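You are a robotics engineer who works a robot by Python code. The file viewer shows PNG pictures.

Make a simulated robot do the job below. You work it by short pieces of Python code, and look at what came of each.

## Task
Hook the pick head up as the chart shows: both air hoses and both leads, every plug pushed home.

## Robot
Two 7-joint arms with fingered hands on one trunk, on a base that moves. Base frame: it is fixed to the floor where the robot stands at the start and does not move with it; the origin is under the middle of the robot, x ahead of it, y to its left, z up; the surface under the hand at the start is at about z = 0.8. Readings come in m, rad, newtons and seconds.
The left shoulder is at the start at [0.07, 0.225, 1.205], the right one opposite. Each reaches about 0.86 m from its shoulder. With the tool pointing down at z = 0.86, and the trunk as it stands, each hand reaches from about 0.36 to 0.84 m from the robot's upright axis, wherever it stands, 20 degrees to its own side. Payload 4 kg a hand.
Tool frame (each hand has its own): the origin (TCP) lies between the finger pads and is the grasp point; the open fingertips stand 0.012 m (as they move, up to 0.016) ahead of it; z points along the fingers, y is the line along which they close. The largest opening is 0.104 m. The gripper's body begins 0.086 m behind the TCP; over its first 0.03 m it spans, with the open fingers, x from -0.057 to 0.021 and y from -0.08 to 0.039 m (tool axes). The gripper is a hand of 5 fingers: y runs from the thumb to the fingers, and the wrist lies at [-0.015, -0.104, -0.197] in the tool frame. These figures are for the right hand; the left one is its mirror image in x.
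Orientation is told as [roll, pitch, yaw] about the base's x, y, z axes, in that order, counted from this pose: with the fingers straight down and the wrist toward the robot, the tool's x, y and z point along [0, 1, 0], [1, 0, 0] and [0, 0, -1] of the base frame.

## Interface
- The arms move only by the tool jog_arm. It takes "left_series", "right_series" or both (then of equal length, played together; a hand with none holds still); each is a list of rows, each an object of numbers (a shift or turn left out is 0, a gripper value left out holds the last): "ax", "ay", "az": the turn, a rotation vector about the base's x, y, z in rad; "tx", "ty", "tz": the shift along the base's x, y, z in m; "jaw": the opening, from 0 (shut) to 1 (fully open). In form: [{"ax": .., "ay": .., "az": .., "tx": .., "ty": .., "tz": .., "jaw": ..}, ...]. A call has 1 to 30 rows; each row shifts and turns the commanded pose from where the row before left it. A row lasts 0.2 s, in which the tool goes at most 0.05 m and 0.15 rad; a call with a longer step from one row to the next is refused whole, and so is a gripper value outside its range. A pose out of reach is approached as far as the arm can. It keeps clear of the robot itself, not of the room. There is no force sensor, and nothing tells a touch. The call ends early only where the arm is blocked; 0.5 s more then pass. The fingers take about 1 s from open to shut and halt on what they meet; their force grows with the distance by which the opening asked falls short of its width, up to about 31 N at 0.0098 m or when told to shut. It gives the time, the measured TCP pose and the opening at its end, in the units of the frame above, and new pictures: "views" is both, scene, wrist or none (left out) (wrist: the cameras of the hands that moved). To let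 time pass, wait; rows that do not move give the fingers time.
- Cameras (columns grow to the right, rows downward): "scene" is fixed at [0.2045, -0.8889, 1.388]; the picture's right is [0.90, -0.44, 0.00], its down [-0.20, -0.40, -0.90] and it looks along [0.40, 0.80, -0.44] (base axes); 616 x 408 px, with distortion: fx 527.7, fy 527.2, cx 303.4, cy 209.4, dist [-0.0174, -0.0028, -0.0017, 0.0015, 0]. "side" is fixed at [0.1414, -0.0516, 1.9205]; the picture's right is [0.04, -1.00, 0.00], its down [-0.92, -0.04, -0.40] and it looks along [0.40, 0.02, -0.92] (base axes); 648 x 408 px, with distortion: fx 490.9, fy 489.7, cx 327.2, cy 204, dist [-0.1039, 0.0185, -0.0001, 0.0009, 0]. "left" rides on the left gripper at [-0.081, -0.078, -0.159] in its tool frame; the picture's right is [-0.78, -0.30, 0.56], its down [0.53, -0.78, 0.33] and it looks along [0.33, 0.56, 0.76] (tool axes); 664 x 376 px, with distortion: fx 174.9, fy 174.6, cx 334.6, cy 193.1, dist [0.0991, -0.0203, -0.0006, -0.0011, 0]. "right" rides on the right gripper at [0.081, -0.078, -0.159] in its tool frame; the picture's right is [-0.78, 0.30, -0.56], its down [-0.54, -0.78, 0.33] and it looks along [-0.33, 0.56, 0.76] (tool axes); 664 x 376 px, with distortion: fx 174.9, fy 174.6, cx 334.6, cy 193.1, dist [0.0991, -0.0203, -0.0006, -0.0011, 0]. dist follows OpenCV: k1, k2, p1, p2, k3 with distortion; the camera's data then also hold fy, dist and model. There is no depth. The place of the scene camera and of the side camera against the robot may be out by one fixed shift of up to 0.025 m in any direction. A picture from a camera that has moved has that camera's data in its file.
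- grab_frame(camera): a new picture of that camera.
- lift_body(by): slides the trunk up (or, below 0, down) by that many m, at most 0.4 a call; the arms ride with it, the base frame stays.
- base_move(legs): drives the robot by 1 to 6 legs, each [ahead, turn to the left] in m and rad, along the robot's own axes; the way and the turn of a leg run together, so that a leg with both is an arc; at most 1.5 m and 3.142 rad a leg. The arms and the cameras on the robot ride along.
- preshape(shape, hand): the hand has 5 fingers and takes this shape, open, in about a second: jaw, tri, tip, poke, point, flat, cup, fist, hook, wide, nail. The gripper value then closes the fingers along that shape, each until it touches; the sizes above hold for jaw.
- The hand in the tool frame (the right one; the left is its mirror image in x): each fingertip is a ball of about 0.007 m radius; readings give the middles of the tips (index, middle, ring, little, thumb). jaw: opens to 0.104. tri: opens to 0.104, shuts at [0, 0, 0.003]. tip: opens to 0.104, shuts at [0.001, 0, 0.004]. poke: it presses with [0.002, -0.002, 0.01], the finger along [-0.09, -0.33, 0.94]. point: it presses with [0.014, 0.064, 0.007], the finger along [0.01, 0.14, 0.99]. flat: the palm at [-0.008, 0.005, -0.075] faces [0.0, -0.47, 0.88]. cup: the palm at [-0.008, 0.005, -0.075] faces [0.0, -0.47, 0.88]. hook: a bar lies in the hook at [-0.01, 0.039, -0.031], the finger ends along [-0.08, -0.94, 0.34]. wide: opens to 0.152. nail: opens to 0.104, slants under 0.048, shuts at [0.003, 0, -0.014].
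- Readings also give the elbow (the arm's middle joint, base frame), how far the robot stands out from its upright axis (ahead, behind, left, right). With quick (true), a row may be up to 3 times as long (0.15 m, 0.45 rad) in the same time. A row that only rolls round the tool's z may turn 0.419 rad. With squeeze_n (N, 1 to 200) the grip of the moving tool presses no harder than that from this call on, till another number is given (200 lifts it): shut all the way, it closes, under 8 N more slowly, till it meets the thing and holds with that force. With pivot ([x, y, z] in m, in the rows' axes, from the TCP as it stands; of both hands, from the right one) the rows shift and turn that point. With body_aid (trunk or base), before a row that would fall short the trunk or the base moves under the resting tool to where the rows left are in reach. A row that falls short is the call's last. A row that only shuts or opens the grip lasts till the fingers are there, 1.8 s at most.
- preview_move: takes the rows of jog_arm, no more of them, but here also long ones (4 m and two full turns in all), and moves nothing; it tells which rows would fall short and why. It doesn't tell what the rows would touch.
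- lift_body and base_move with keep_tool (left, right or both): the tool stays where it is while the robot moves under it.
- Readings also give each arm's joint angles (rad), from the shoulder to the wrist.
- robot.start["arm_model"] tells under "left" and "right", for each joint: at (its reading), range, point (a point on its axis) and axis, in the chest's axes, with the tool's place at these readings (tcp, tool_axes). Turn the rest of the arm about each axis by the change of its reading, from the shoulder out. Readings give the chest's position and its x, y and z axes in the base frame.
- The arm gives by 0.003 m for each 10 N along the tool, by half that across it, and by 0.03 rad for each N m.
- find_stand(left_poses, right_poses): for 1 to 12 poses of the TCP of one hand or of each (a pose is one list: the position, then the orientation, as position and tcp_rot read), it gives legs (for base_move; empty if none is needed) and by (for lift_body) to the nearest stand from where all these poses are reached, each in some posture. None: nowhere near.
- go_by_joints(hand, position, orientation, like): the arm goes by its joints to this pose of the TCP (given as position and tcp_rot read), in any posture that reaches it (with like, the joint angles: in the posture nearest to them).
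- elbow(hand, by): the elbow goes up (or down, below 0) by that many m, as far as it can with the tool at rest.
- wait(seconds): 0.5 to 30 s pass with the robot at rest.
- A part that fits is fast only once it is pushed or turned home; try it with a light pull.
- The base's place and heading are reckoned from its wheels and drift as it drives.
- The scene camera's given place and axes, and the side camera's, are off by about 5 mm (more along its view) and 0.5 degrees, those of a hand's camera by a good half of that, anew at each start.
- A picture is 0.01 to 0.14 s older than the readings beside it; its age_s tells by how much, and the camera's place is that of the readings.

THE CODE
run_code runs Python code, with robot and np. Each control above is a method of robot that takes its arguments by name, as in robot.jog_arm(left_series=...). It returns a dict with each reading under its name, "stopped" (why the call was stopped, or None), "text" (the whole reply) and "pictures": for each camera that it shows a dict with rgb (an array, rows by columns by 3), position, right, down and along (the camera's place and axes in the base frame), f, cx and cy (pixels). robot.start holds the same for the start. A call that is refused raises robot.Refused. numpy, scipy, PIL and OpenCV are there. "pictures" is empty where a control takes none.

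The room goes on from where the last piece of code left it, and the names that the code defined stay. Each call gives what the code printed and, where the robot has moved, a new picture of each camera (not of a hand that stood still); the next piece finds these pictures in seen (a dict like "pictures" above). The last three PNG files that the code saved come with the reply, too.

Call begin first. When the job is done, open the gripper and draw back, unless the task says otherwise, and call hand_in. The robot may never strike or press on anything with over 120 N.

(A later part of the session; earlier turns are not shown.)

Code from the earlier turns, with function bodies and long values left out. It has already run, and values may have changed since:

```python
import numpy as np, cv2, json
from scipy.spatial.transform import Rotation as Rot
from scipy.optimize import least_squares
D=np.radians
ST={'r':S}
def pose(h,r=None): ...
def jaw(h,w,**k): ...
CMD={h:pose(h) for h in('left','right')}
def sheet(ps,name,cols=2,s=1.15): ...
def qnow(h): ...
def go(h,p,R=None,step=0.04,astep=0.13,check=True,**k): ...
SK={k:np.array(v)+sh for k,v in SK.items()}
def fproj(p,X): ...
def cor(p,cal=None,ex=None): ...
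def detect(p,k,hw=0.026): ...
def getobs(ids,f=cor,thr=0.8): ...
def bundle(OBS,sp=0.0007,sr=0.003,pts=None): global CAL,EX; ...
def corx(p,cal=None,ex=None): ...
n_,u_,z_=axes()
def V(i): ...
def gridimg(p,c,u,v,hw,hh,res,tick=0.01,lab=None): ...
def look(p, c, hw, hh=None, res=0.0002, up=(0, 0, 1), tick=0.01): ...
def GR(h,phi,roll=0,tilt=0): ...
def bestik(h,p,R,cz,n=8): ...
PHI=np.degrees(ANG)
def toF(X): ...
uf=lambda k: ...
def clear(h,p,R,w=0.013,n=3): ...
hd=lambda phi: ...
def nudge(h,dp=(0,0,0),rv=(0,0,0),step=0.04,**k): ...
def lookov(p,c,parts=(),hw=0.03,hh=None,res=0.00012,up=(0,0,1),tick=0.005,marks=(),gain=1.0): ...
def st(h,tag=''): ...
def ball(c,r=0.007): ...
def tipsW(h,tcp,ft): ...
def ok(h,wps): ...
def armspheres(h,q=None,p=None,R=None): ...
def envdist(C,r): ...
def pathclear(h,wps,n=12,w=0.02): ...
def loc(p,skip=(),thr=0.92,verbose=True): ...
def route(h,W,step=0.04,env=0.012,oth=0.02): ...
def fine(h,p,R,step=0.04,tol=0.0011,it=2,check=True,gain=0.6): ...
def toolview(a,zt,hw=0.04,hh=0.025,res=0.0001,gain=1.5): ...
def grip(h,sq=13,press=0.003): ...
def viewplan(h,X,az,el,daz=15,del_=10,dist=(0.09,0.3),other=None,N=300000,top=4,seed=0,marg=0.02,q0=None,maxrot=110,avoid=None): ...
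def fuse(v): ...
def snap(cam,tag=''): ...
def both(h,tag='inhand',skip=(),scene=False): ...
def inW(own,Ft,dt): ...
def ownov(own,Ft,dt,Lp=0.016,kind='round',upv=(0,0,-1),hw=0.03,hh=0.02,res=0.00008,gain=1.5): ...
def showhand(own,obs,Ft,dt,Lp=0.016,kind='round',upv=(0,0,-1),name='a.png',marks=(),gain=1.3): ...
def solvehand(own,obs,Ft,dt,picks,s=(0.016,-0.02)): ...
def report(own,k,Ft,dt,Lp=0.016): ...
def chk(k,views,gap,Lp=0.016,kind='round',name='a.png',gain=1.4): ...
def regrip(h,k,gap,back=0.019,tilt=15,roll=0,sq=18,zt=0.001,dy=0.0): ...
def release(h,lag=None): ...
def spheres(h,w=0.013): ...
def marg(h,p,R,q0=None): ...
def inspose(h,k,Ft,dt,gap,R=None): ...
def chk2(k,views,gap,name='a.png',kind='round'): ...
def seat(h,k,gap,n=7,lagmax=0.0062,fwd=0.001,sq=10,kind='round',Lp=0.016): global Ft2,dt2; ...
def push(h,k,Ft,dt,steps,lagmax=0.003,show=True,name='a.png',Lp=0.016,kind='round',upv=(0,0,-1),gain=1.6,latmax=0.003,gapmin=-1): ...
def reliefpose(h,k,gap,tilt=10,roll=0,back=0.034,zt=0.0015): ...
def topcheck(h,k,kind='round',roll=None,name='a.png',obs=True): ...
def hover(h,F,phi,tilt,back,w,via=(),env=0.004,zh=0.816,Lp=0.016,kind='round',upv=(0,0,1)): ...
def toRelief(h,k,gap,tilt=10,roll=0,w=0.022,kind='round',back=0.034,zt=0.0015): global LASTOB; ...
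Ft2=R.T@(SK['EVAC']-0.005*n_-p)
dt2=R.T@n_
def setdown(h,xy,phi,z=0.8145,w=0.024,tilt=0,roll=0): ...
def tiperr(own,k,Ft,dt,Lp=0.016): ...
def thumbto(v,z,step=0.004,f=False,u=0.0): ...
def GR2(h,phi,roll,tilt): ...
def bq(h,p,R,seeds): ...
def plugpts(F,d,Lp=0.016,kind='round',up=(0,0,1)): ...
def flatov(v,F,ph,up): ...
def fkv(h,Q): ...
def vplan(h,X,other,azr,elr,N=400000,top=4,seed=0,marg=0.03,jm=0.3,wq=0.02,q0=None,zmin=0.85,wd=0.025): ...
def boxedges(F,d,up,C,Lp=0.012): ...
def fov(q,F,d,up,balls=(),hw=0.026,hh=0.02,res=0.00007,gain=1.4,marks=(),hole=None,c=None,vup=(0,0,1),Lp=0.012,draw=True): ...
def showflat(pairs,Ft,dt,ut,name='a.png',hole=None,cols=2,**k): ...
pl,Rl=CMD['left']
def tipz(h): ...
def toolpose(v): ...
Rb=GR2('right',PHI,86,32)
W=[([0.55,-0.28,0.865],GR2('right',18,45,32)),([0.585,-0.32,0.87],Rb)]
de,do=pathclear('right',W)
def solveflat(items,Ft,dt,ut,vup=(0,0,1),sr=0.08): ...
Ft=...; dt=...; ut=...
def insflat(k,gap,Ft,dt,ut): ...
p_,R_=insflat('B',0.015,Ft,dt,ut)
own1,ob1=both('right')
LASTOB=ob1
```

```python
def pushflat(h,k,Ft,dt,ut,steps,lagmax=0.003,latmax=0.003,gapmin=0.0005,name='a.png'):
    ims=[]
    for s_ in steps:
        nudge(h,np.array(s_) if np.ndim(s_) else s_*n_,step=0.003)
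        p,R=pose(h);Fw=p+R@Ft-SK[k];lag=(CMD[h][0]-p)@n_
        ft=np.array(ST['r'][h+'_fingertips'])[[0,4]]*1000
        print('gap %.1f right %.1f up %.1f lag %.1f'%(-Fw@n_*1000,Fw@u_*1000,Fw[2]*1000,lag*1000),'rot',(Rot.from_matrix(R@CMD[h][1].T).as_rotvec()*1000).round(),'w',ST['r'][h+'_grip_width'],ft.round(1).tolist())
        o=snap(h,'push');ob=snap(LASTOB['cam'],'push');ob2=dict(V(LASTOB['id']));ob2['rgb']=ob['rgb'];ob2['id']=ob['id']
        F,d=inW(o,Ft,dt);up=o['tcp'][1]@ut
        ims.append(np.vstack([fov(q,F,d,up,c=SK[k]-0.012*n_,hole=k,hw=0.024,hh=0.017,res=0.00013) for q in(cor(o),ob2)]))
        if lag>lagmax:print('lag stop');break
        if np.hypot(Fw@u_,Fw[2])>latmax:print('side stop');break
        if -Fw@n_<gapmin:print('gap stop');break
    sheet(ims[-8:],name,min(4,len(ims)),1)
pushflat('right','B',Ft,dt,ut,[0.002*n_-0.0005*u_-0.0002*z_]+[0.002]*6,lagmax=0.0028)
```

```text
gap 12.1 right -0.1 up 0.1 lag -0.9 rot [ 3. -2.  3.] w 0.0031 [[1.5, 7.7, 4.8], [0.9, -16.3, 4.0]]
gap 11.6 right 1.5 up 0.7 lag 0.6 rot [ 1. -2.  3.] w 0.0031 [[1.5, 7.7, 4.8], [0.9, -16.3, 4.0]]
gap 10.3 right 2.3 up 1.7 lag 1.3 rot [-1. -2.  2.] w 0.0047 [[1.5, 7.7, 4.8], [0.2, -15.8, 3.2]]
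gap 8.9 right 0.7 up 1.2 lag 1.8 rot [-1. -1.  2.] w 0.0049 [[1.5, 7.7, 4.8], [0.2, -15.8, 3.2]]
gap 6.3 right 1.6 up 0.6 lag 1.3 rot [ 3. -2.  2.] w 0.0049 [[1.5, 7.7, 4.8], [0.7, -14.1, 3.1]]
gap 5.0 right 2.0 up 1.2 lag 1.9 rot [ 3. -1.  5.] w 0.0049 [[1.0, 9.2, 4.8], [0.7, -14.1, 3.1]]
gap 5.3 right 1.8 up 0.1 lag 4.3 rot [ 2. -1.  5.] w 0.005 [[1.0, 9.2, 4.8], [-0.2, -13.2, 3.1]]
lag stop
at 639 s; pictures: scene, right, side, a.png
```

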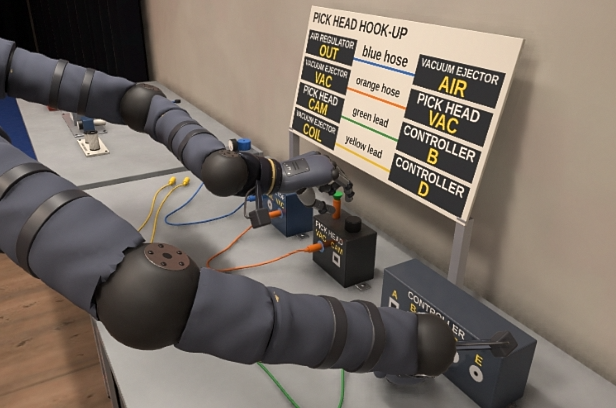

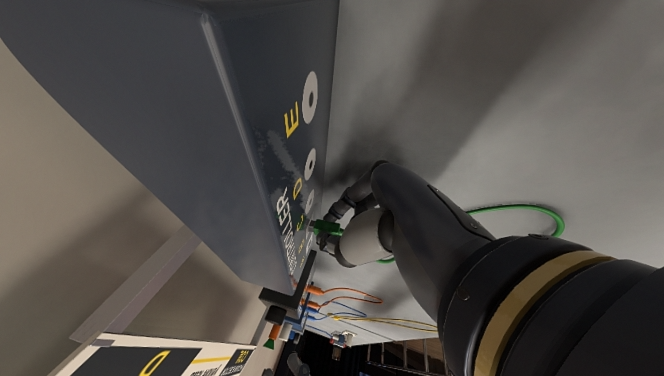

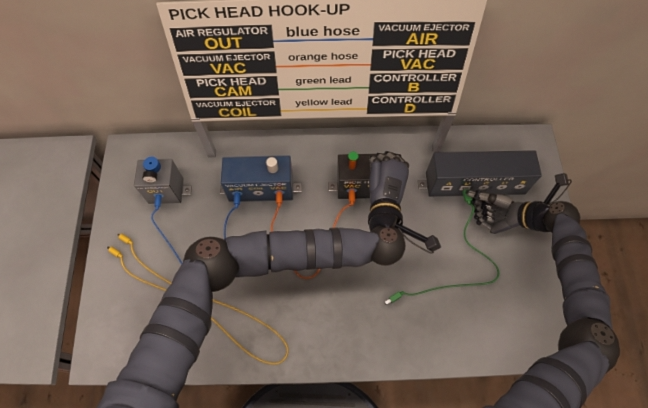

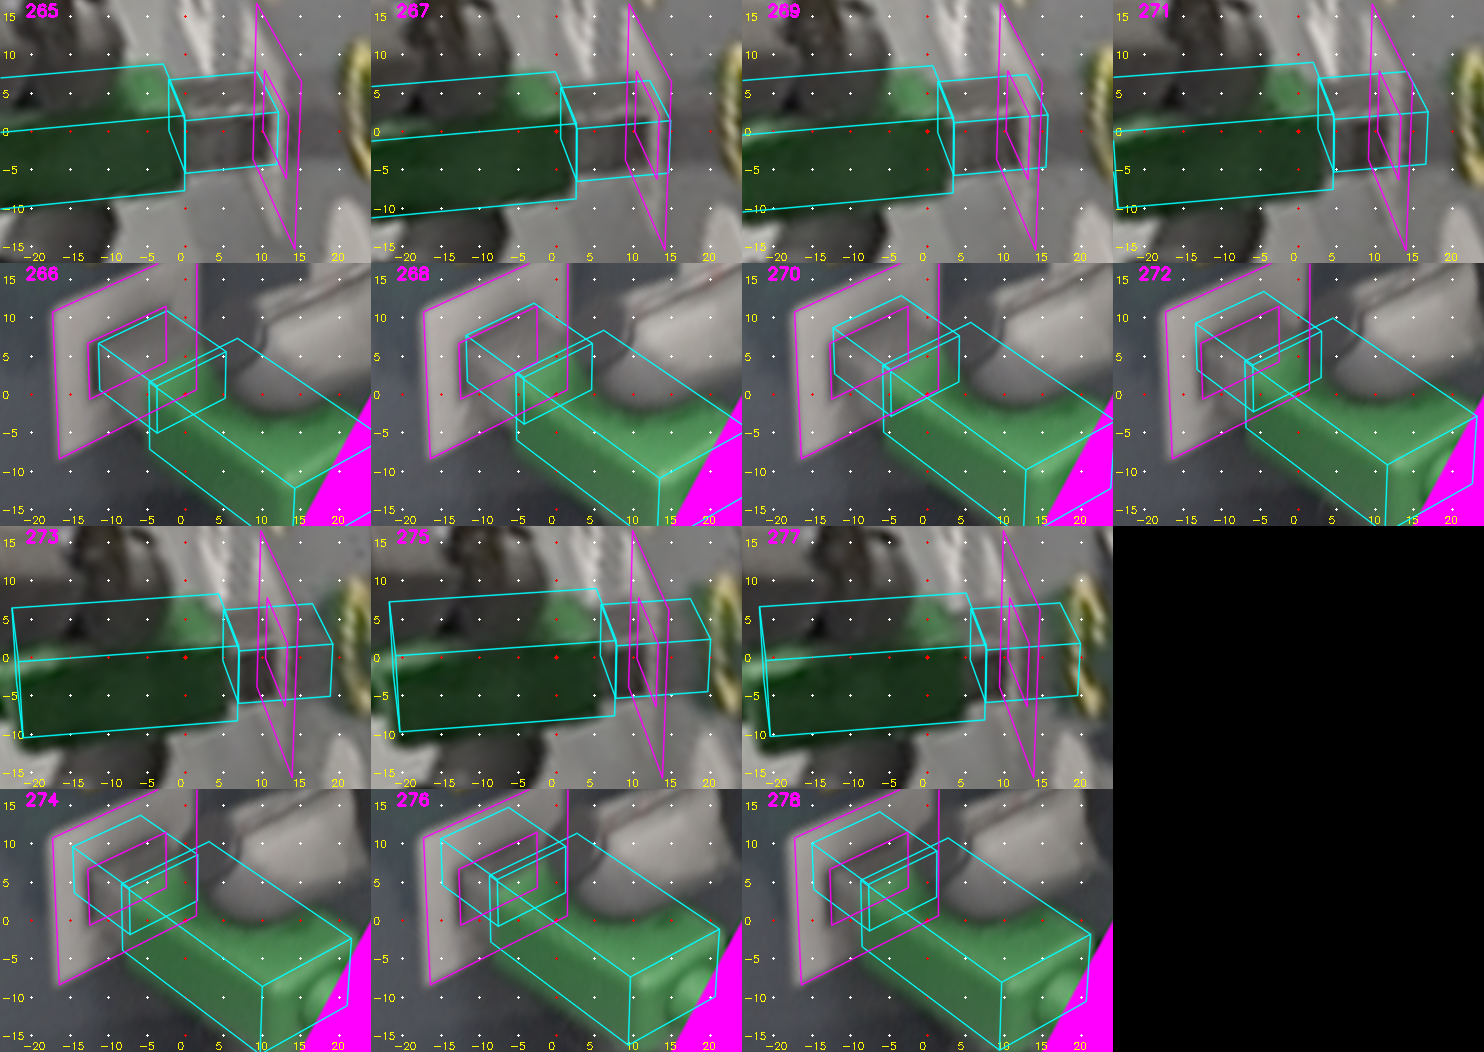

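```python
jaw('right',0,squeeze_n=16);st('right')
pushflat('right','B',Ft,dt,ut,[0.0015*n_-0.001*u_,0.0015*n_-0.0005*u_]+[0.002]*5,lagmax=0.0075,latmax=0.004,gapmin=-0.001)
```

```text
right w 0.0041 tips [[1.1, 7.8, 4.4], [-8.3, -2.0, -58.3], [0.5, -13.8, 2.8]] tcp [ 0.6351 -0.3684  0.847 ] [ 18.2  83.3 -98.8]
gap 3.1 right 1.6 up 1.7 lag 3.6 rot [ 2. -1.  7.] w 0.0038 [[1.1, 7.8, 4.4], [1.5, -13.4, 3.3]]
gap 2.8 right 2.1 up 0.9 lag 4.7 rot [-1. -0.  6.] w 0.0039 [[1.1, 7.8, 4.4], [0.2, -12.8, 3.3]]
gap 2.3 right 2.1 up 0.8 lag 6.2 rot [ 0. -1.  7.] w 0.0039 [[1.1, 7.8, 4.4], [0.3, -13.7, 3.9]]
gap 1.4 right 1.2 up -0.3 lag 7.4 rot [ 2.  0. 10.] w 0.0038 [[1.1, 7.8, 4.4], [0.3, -13.7, 3.9]]
gap -0.7 right 2.5 up 0.2 lag 7.3 rot [ 1.  1. 10.] w 0.0038 [[1.1, 7.8, 4.4], [-3.3, -14.0, 2.4]]
gap -2.7 right 2.1 up -0.5 lag 7.3 rot [4. 1. 5.] w 0.0039 [[1.1, 7.8, 4.4], [-4.3, -12.9, 2.1]]
gap stop
at 643 s; pictures: scene, right, side, a.png
```

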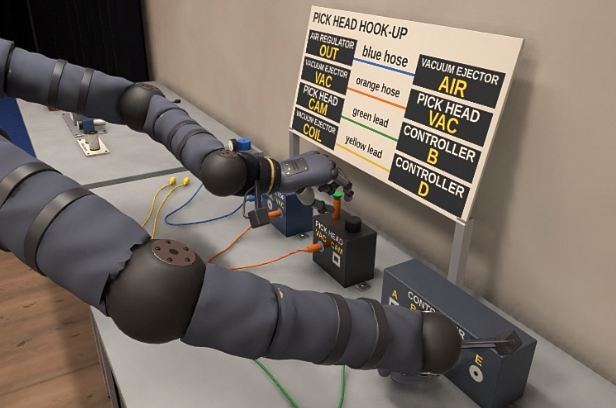

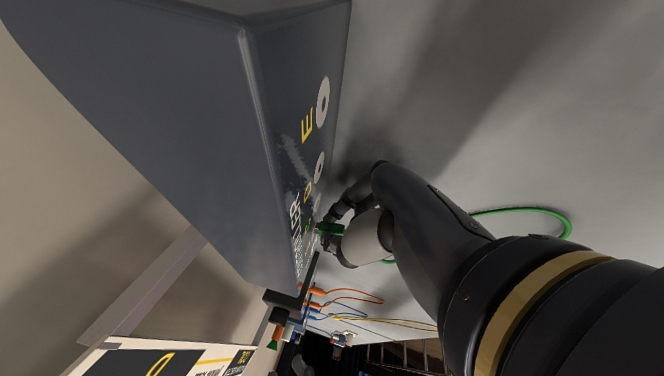

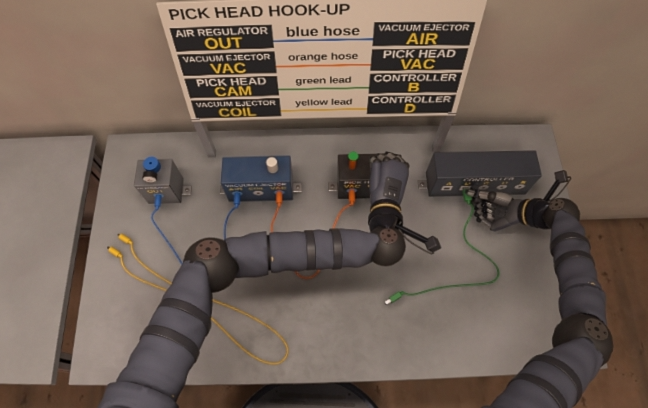

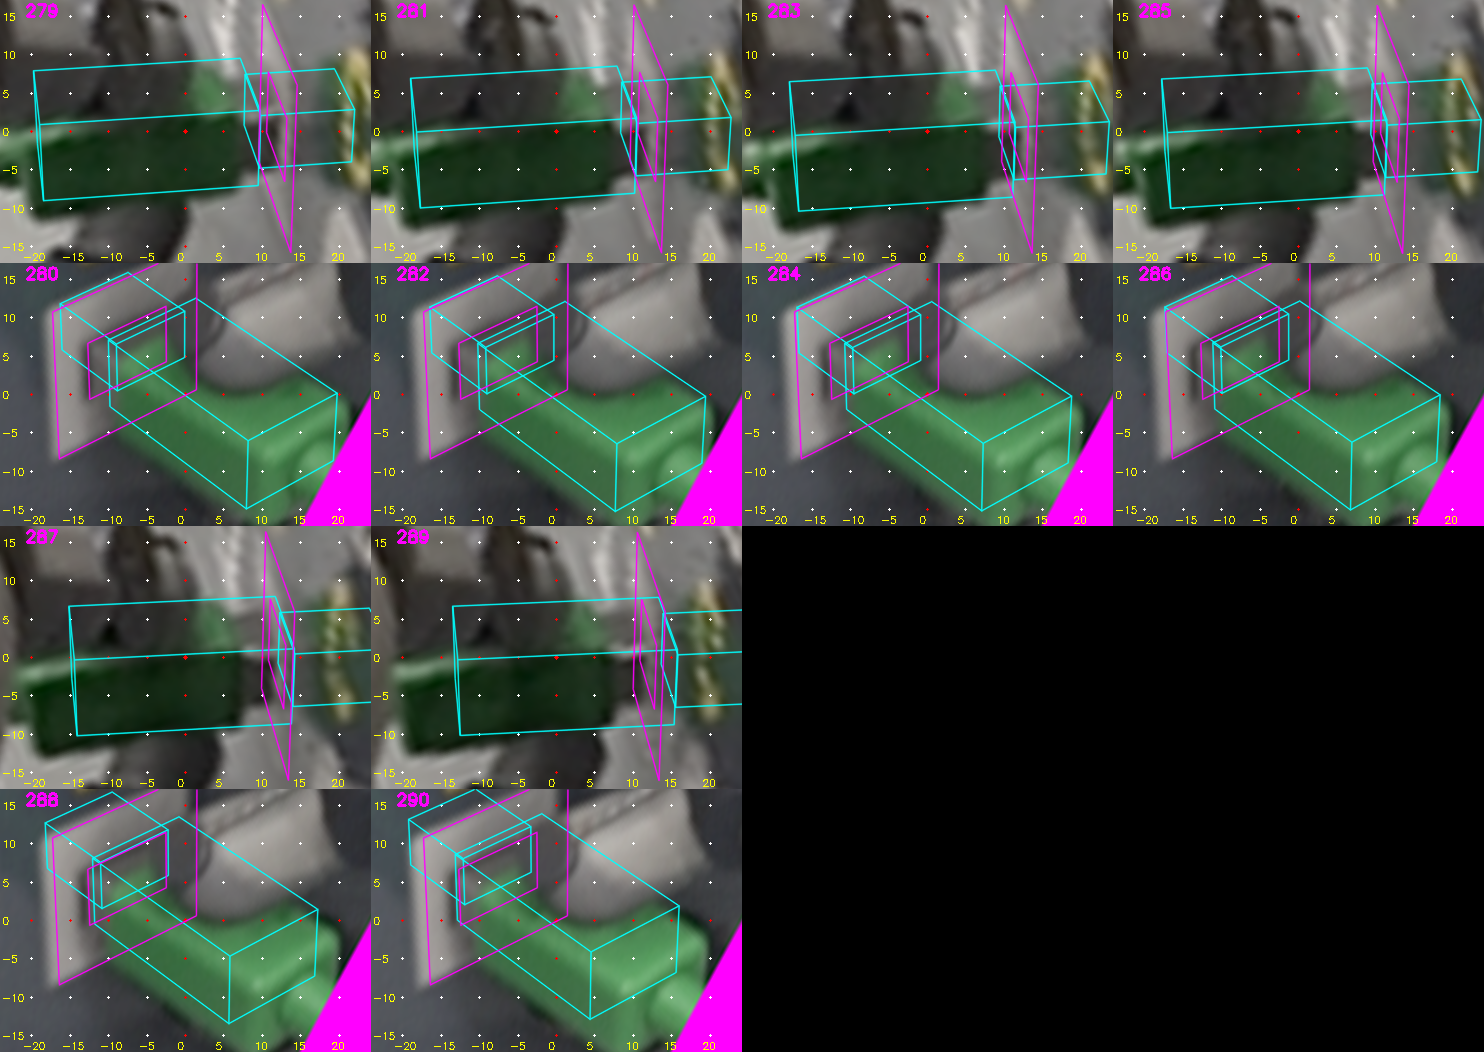

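```python
p,R=pose('right');e=(CMD['right'][0]-p)@n_
nudge('right',-(e+0.001)*n_,step=0.004);jaw('right',0,squeeze_n=5);st('right')
own1,ob1=both('right');LASTOB=ob1
def socketview(k,views,gap,name='a.png',hw=0.03,hh=0.022,res=0.00008,balls=(),cols=2):
    sheet([fov(V(v['id']),SK[k]-gap*n_,n_,z_,balls,c=SK[k]-0.02*n_,hole=k,hw=hw,hh=hh,res=res,gain=1.7,Lp=max(gap,0.001)) for v in views],name,cols,1)
socketview('B',[own1,ob1],0.0055)
```

```text
right w 0.0045 tips [[1.1, 7.8, 4.4], [-8.0, -1.8, -59.1], [-0.5, -15.4, 3.1]] tcp [ 0.6412 -0.3665  0.847 ] [ 18.9  83.3 -98.3]
loc 292 [('CAM', [0.4, 0.7]), ('A', [0.1, 0.6])] [-0.3  0.2 -0.3  0.3  0.6  0.4]
at 645 s; pictures: scene, side, a.png
```

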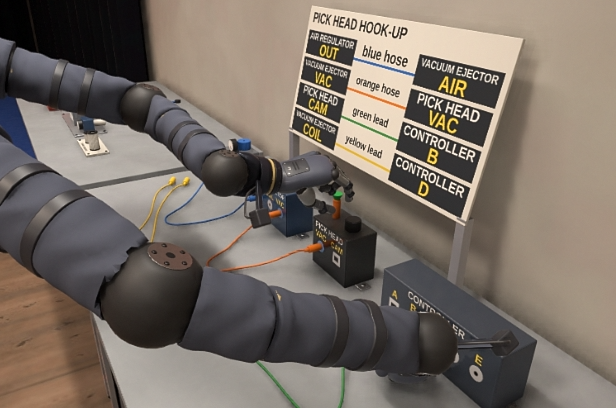

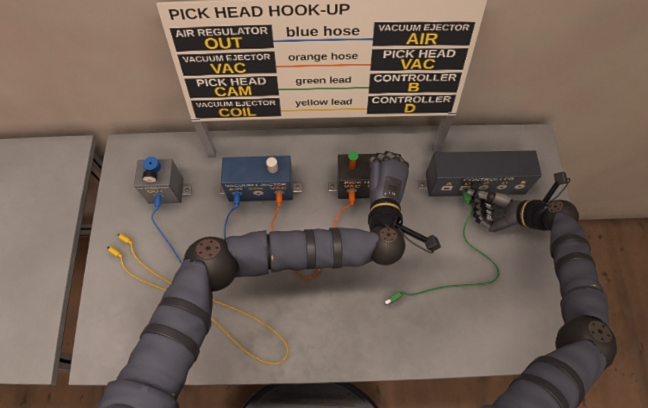

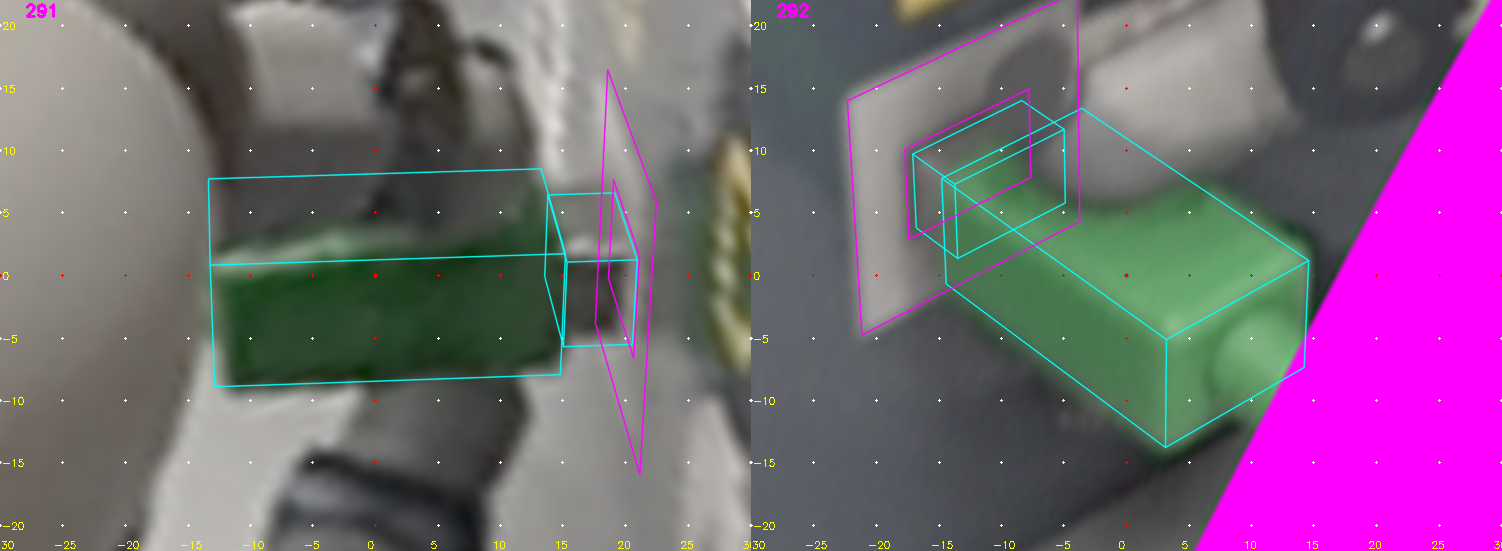

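```python
jaw('right',0.026,squeeze_n=200);st('right')
p,R=CMD['right']
nudge('right',-0.003*n_,step=0.003);nudge('right',-0.026*R[:,2]+0.002*z_,step=0.008)
ob2=snap('left','chk');loc(ob2);o2=snap('right','chk')
socketview('B',[o2,ob2],0.0055,'b.png')
tg,Rr=reliefpose('right','B',0.0055,10,20,0.0352)
p,R=CMD['right']
W=[(p+0.025*z_-0.005*n_,R),(tg+0.035*z_+0.015*u_-0.004*n_,GR2('right',PHI,50,20)),(tg-0.03*Rr[:,2],Rr)]
route('right',W,step=0.02,env=0.003);print(qnow('right'))
jaw('right',0.022)
fine('right',tg-0.018*Rr[:,2],Rr,step=0.01)
own1,ob1=both('right');loc(own1);socketview('B',[own1,ob1],0.0055,balls=own1['tcp'][0]+own1['tips'][[0,4]]@own1['tcp'][1].T)
```

```text
right w 0.0265 tips [[0.9, 20.0, 3.9], [-9.1, -2.6, -49.0], [0.1, -20.3, 2.6]] tcp [ 0.6432 -0.3654  0.8458] [ 18.8  83.3 -98.4]
loc 293 [('CAM', [0.6, 0.1]), ('A', [1.1, 0.2])] [ 0.2  0.6 -0.4  1.7 -0.5  1.1]
route right 0.011 0.101 ok
right at [ 0.6234 -0.3892  0.8775] [ 18.7  83.  -98.5] err mm [ 1.6 -1.4  0.9] mrad [-1. -2.  2.] elb [0.2329, -0.497, 1.1178] w 0.0263
right at [ 0.6142 -0.3792  0.8853] [ 20.3  50.1 -85.6] err mm [ 0.5 -1.8 -0.5] mrad [ 3. -4.  4.] elb [0.2426, -0.5051, 1.1662] w 0.0262
right at [ 0.6159 -0.372   0.8799] [ 10.6  19.5 -82. ] err mm [3.4 0.7 1.4] mrad [-4. -0.  8.] elb [0.2913, -0.4718, 1.1883] w 0.0262
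[ 1.503  0.897 -1.817  1.4    1.218 -1.258  2.136]
right fine [ 0.6132 -0.3692  0.8676] err [-1.  -0.7  0.2] [ 1. -0. -3.] elb [0.2967, -0.4698, 1.18]
loc 296 [('CAM', [0.8, -0.7]), ('A', [1.4, -0.6])] [ 0.3  0.9  0.3  1.6 -0.8  0.9]
loc 295 [] [0. 0. 0. 0. 0. 0.]
at 655 s; pictures: scene, right, side, b.png, a.png
```

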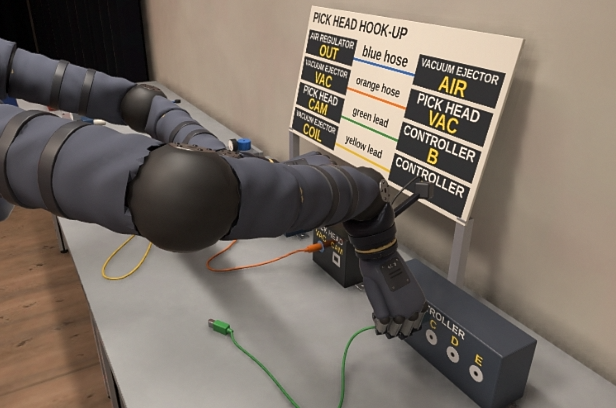

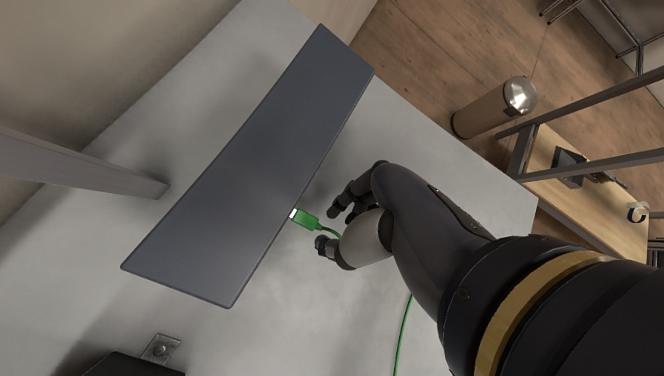

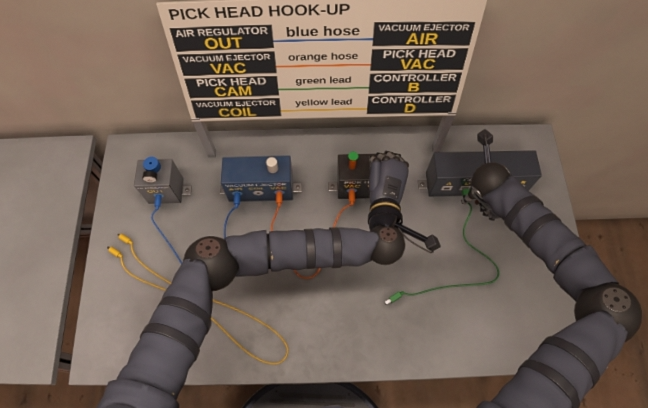

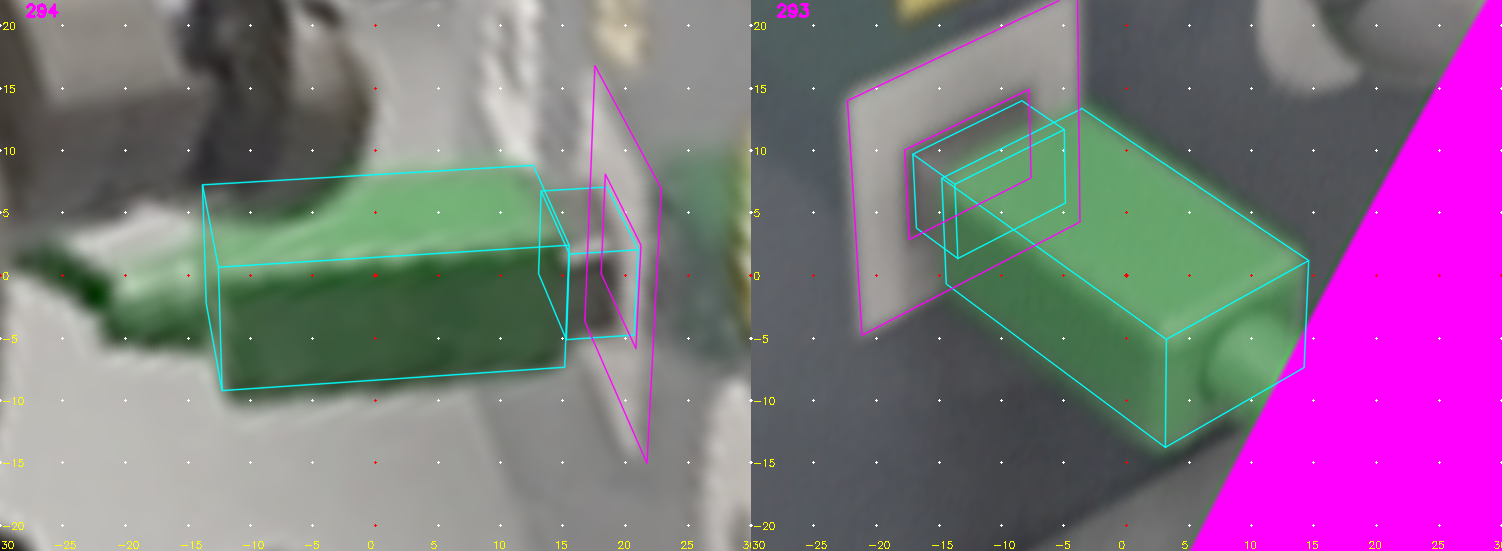

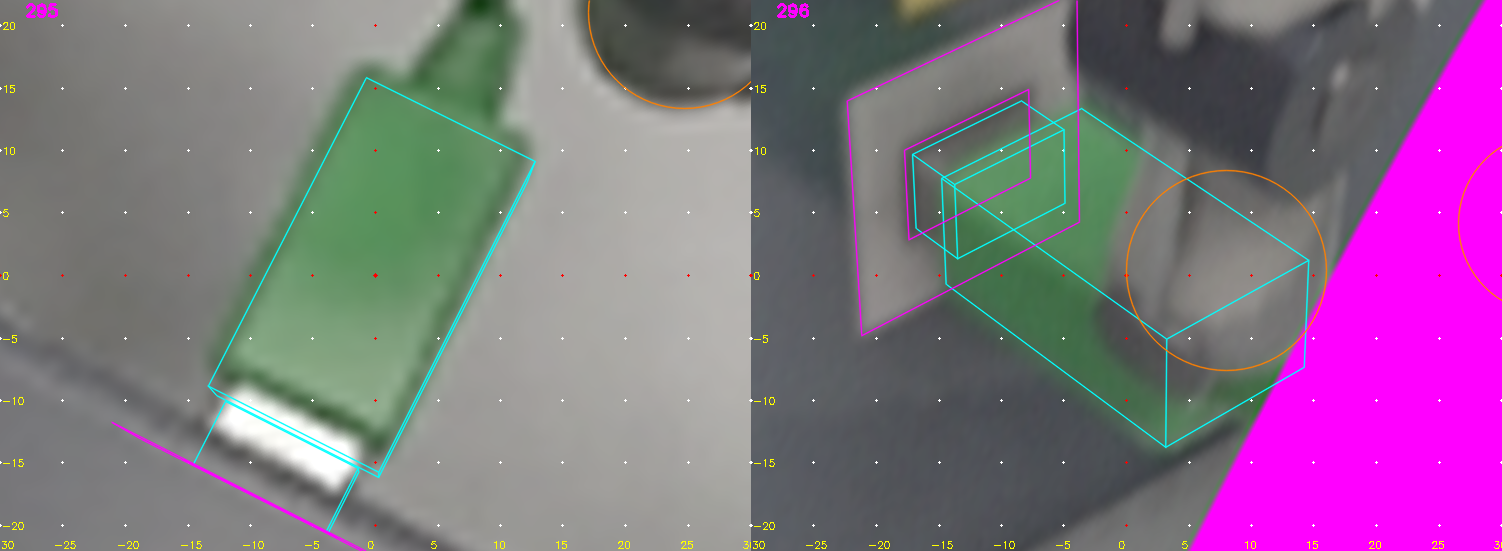

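```python
tg,Rr=reliefpose('right','B',0.0055,10,20,0.0362)
fine('right',tg,Rr,step=0.006)
own1,ob1=both('right');LASTOB=ob1
socketview('B',[own1,ob1],0.0055,hw=0.036,hh=0.03,res=0.0001,balls=own1['tcp'][0]+own1['tips'][[0,4]]@own1['tcp'][1].T)
e=own1['tcp'][0]-tg;print('fused err (along,right,up)',(np.array([e@n_,e@u_,e[2]])*1000).round(1));st('right')
```

```text
right fine [ 0.6146 -0.3629  0.8508] err [-1.1 -0.7  0. ] [ 1. -1.  5.] elb [0.2975, -0.4632, 1.1761]
loc 298 [('CAM', [0.8, -0.6]), ('A', [1.1, -0.4])] [ 0.1  0.7  0.3  1.4 -0.4  0.4]
fused err (along,right,up) [-0.7 -0.1 -0.8]
 right w 0.02 tips [[-1.3, 18.1, 3.8], [-10.1, -4.1, -47.0], [0.3, -19.3, 3.0]] tcp [ 0.6145 -0.3629  0.8507] [ 10.7  19.7 -82. ]
at 658 s; pictures: scene, right, side, a.png
```

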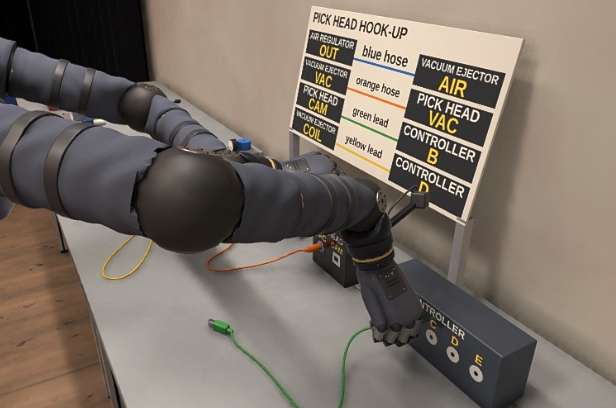

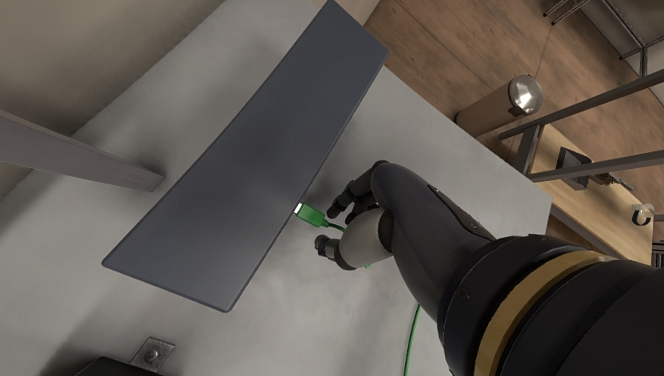

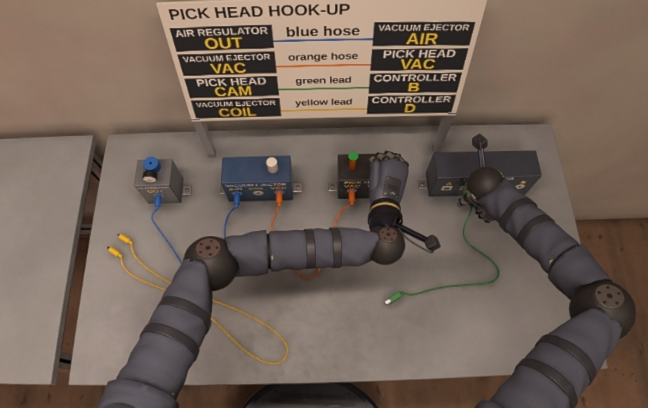

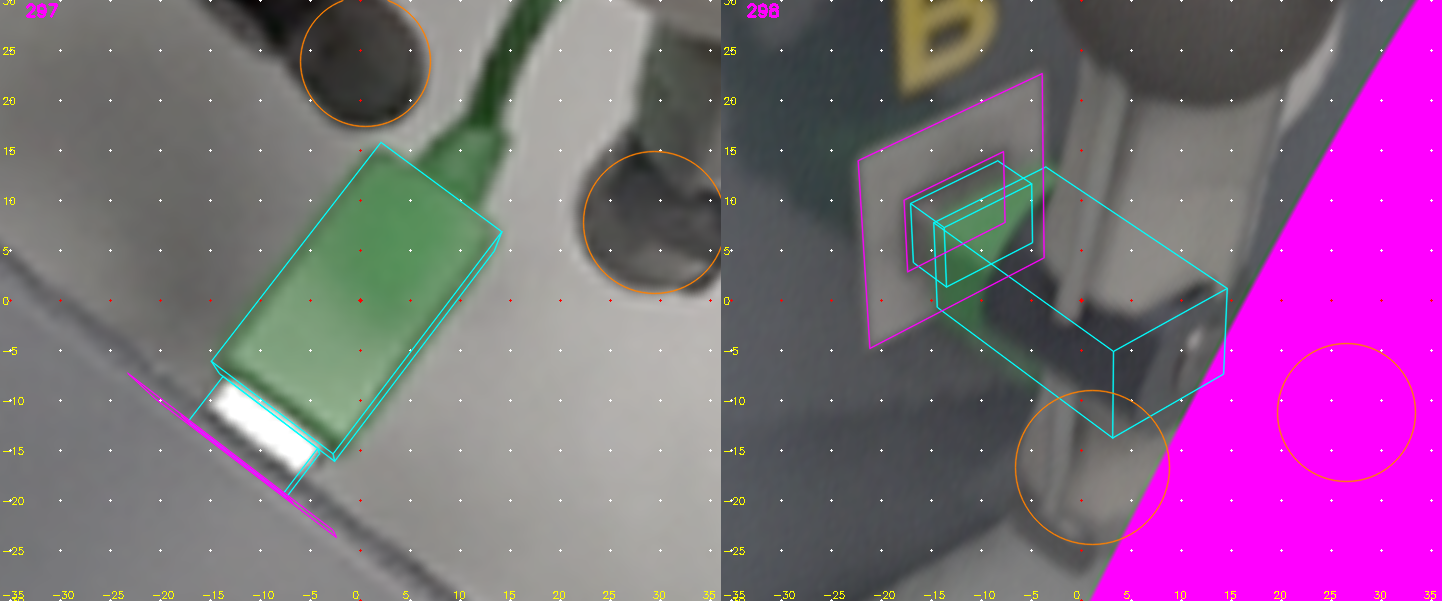

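```python
def seatflat(h,k,gap,n=7,lagmax=0.0068,fwd=0.001,sq=10):
    global Ft2,dt2,ut2
    if fwd:nudge(h,fwd*n_)
    jaw(h,0,squeeze_n=5);jaw(h,0,squeeze_n=sq);st(h)
    p,R=pose(h);Ft2=R.T@(SK[k]-gap*n_-p);dt2=R.T@n_;ut2=R.T@z_
    pushflat(h,k,Ft2,dt2,ut2,[0.002]*n,lagmax=lagmax,gapmin=-0.004)
seatflat('right','B',0.0055,n=8)
```

```text
right w 0.0001 tips [[2.8, 4.2, 4.9], [-8.8, -3.2, -57.7], [0.4, -10.7, 3.2]] tcp [ 0.6135 -0.3634  0.8489] [ 10.5  19.7 -82.2]
gap 4.4 right -1.1 up 1.7 lag 4.2 rot [1. 5. 6.] w 0.0001 [[1.7, 4.5, 4.3], [-1.3, -10.2, 5.1]]
gap 4.4 right 0.9 up 0.2 lag 6.1 rot [-2.  7.  5.] w 0.0001 [[4.0, 3.1, 3.9], [-2.5, -9.0, 3.8]]
gap 3.9 right 0.3 up -1.0 lag 7.7 rot [-3. 11.  9.] w 0.0001 [[3.9, 1.7, 4.2], [-4.7, -7.0, 4.8]]
lag stop
at 662 s; pictures: scene, right, side, a.png
```

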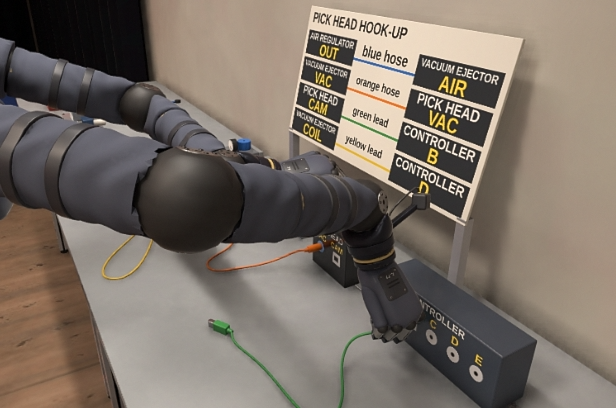

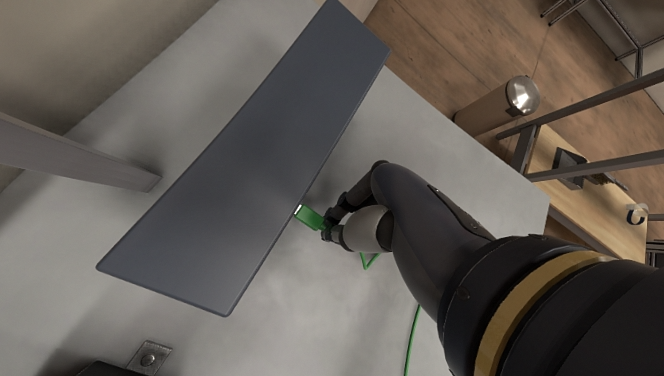

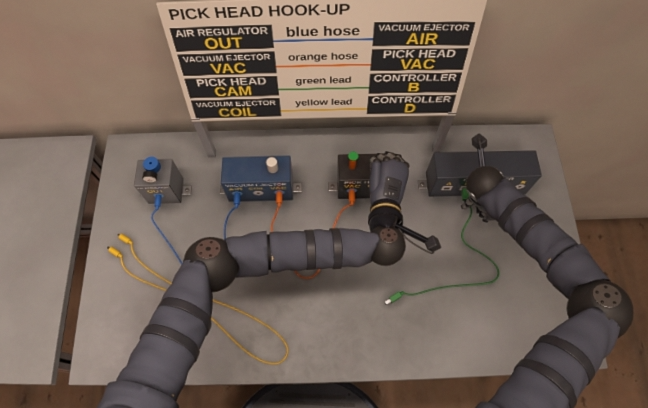

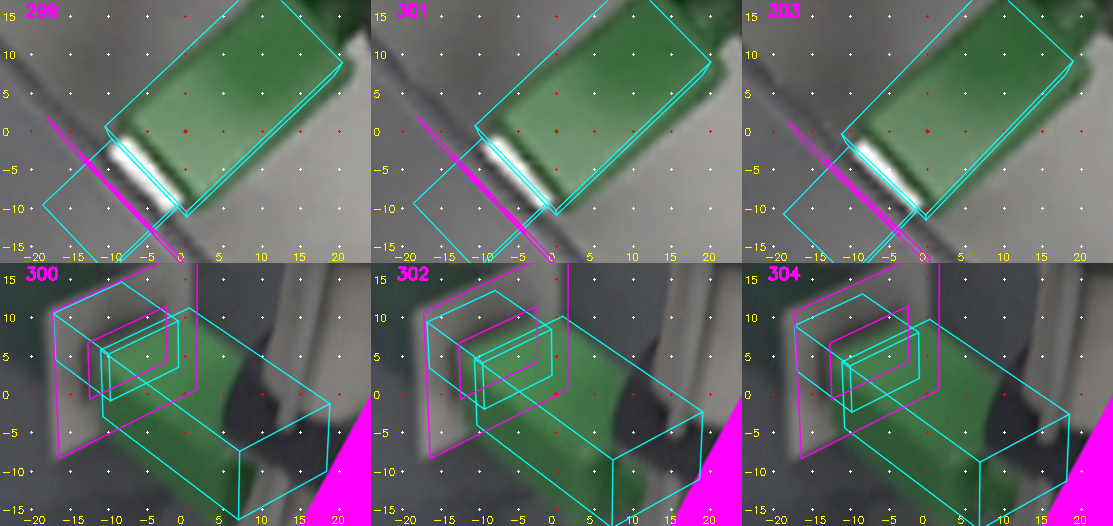

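```python
p,R=pose('right');e=(CMD['right'][0]-p)@n_
nudge('right',-(e-0.002)*n_+0.0025*u_+0.0005*z_,step=0.004);st('right')
own1,ob1=both('right');LASTOB=ob1
socketview('B',[own1,ob1],0.0055,hw=0.036,hh=0.03,res=0.0001,balls=own1['tcp'][0]+own1['tips'][[0,4]]@own1['tcp'][1].T)
```

```text
right w 0.0001 tips [[3.9, 1.7, 4.2], [-8.3, -2.9, -58.7], [-3.6, -6.2, 4.4]] tcp [ 0.6139 -0.365   0.8489] [ 10.2  19.6 -82.1]
loc 306 [('CAM', [-0.0, -1.1]), ('A', [0.4, -1.1])] [ 0.3  0.2  0.7 -0.  -0.8  0.1]
at 663 s; pictures: scene, side, a.png
```

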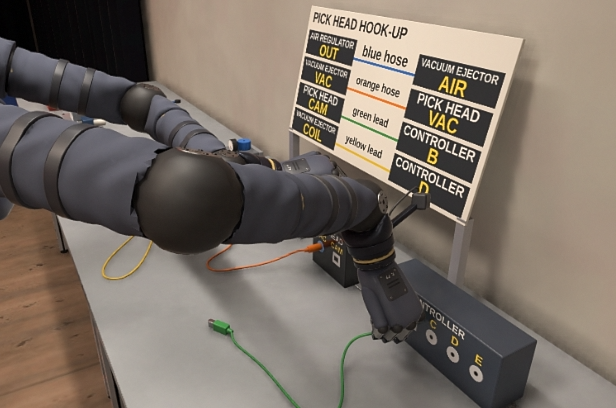

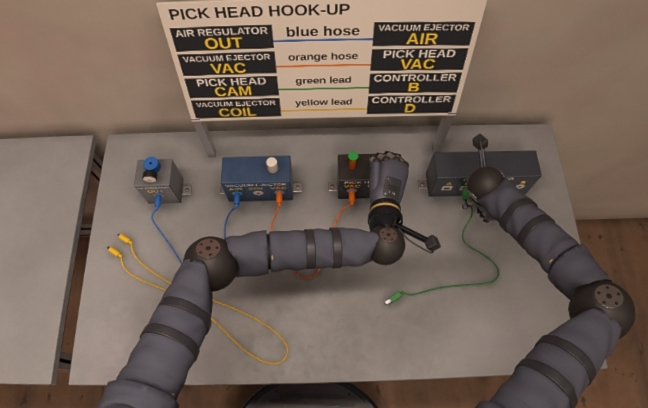

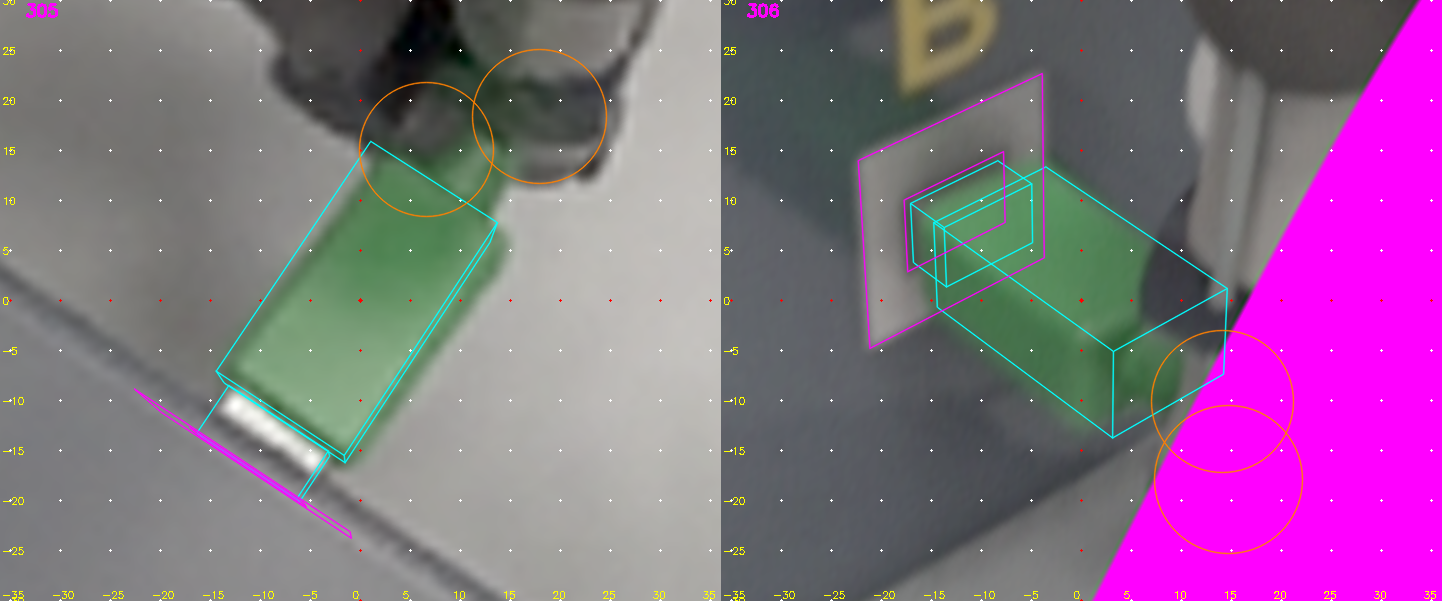

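```python
nudge('right',-0.002*n_,step=0.004);jaw('right',0.022,squeeze_n=200)
tg,Rr=reliefpose('right','B',0.0035,10,20,0.0362);tg=tg+0.002*u_
fine('right',tg-0.004*n_,Rr,step=0.006)
own1,ob1=both('right');LASTOB=ob1
socketview('B',[own1,ob1],0.003,hw=0.036,hh=0.03,res=0.0001,balls=own1['tcp'][0]+own1['tips'][[0,4]]@own1['tcp'][1].T)
```

```text
right fine [ 0.6135 -0.3629  0.8508] err [-0.3  1.5  0. ] [-2.  0.  1.] elb [0.2969, -0.4631, 1.174]
loc 308 [('CAM', [0.1, -1.1]), ('A', [0.4, -1.1])] [ 0.3  0.2  0.7  0.1 -0.8  0.1]
at 667 s; pictures: scene, right, side, a.png
```

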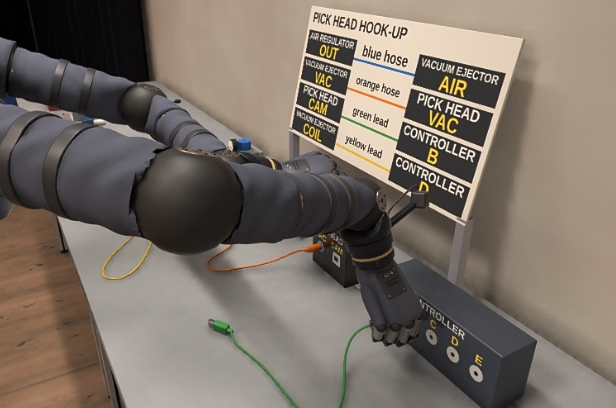

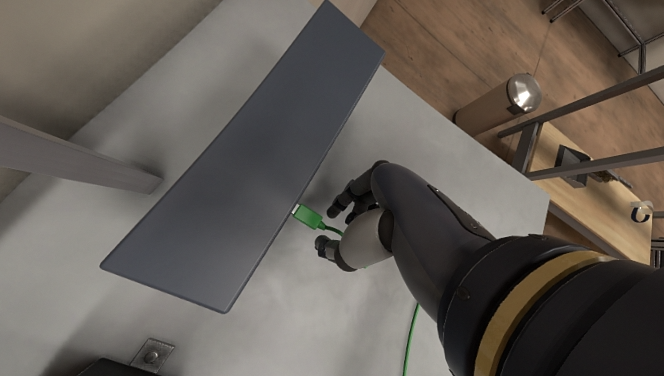

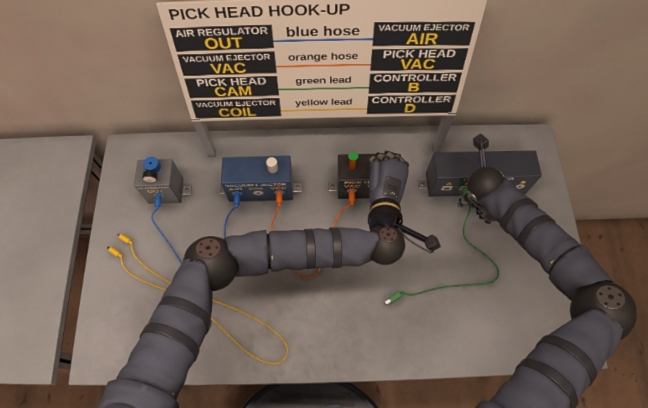

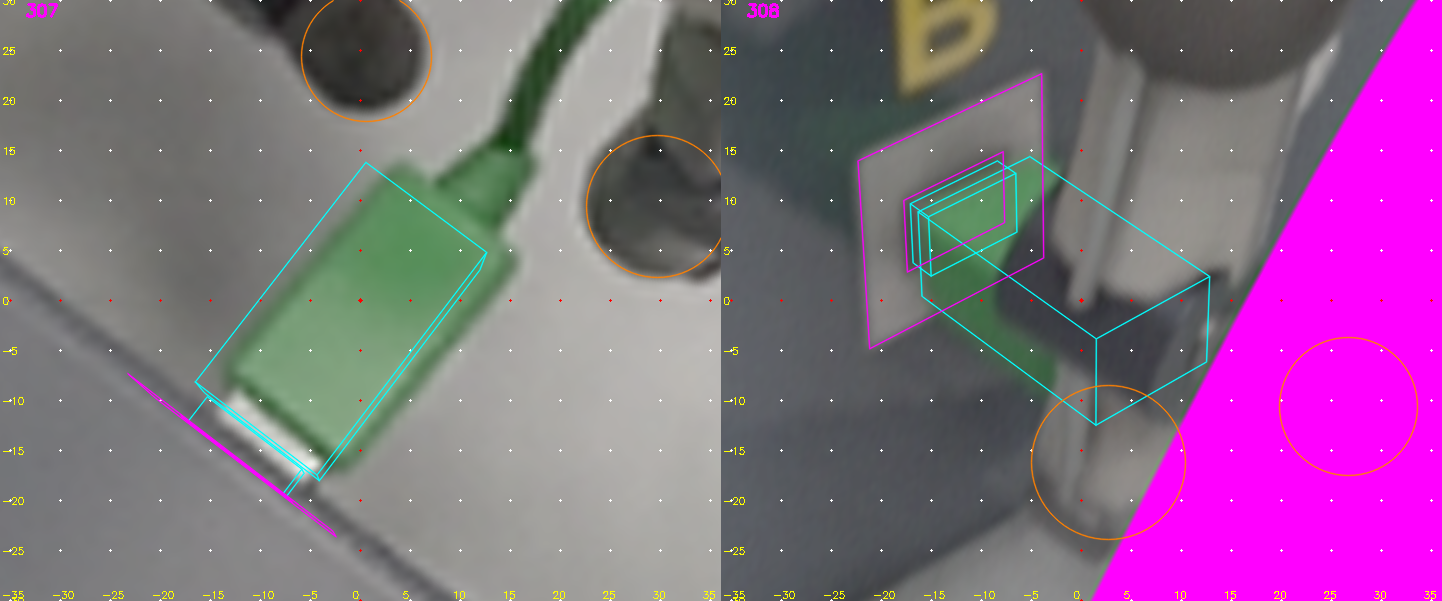

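```python
def forkpose(h,k,gap,back,yaw,roll,tilt=10):
    R=Rot.from_rotvec(z_*D(yaw)).as_matrix()@GR(h,PHI,roll,tilt)
    return SK[k]-(gap+back)*n_-R@np.array([0,-0.0008,0.003]),R
def tipsrel(h,k):
    p,R=pose(h);T_=p+np.array(ST['r'][h+'_fingertips'])[[0,4]]@R.T-SK[k]
    return (np.c_[T_@n_,T_@u_,T_[:,2]]*1000).round(1).tolist()
def tv(k,own,ob,gap,name='a.png',kind='flat'):
    B=own['tcp'][0]+own['tips'][[0,4]]@own['tcp'][1].T
    sheet([fov(V(own['id']),SK[k]-gap*n_,n_,z_,B,c=SK[k]-0.022*n_,hole=k,hw=0.034,hh=0.024,res=0.00009,gain=1.7,Lp=max(gap,0.001),vup=-u_),
           fov(V(ob['id']),SK[k]-gap*n_,n_,z_,B,c=SK[k]-0.022*n_,hole=k,hw=0.034,hh=0.024,res=0.00009,gain=1.7,Lp=max(gap,0.001))],name,2,1)
tg,Rr=forkpose('right','B',0.004,0.039,-8,14)
fine('right',tg,Rr,step=0.005)
jaw('right',0.006,squeeze_n=200)
own1,ob1=both('right');LASTOB=ob1;st('right');print(tipsrel('right','B'))
tv('B',own1,ob1,0.004)
```

```text
right fine [ 0.6146 -0.3637  0.8538] err [ 0.6 -0.5  1.4] [-2.  5. -1.] elb [0.3122, -0.4487, 1.1769]
loc 310 [('CAM', [-0.1, -1.0]), ('A', [0.2, -1.1])] [ 0.3  0.1  0.7 -0.2 -0.7  0. ]
 right w 0.0042 tips [[1.4, 7.6, 3.8], [-8.0, -2.6, -54.8], [0.1, -11.6, 3.1]] tcp [ 0.6147 -0.3637  0.8539] [ 10.   13.6 -91.7]
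[[-41.6, 8.7, -1.0], [-41.2, -9.9, 4.0]]
at 670 s; pictures: scene, right, side, a.png
```

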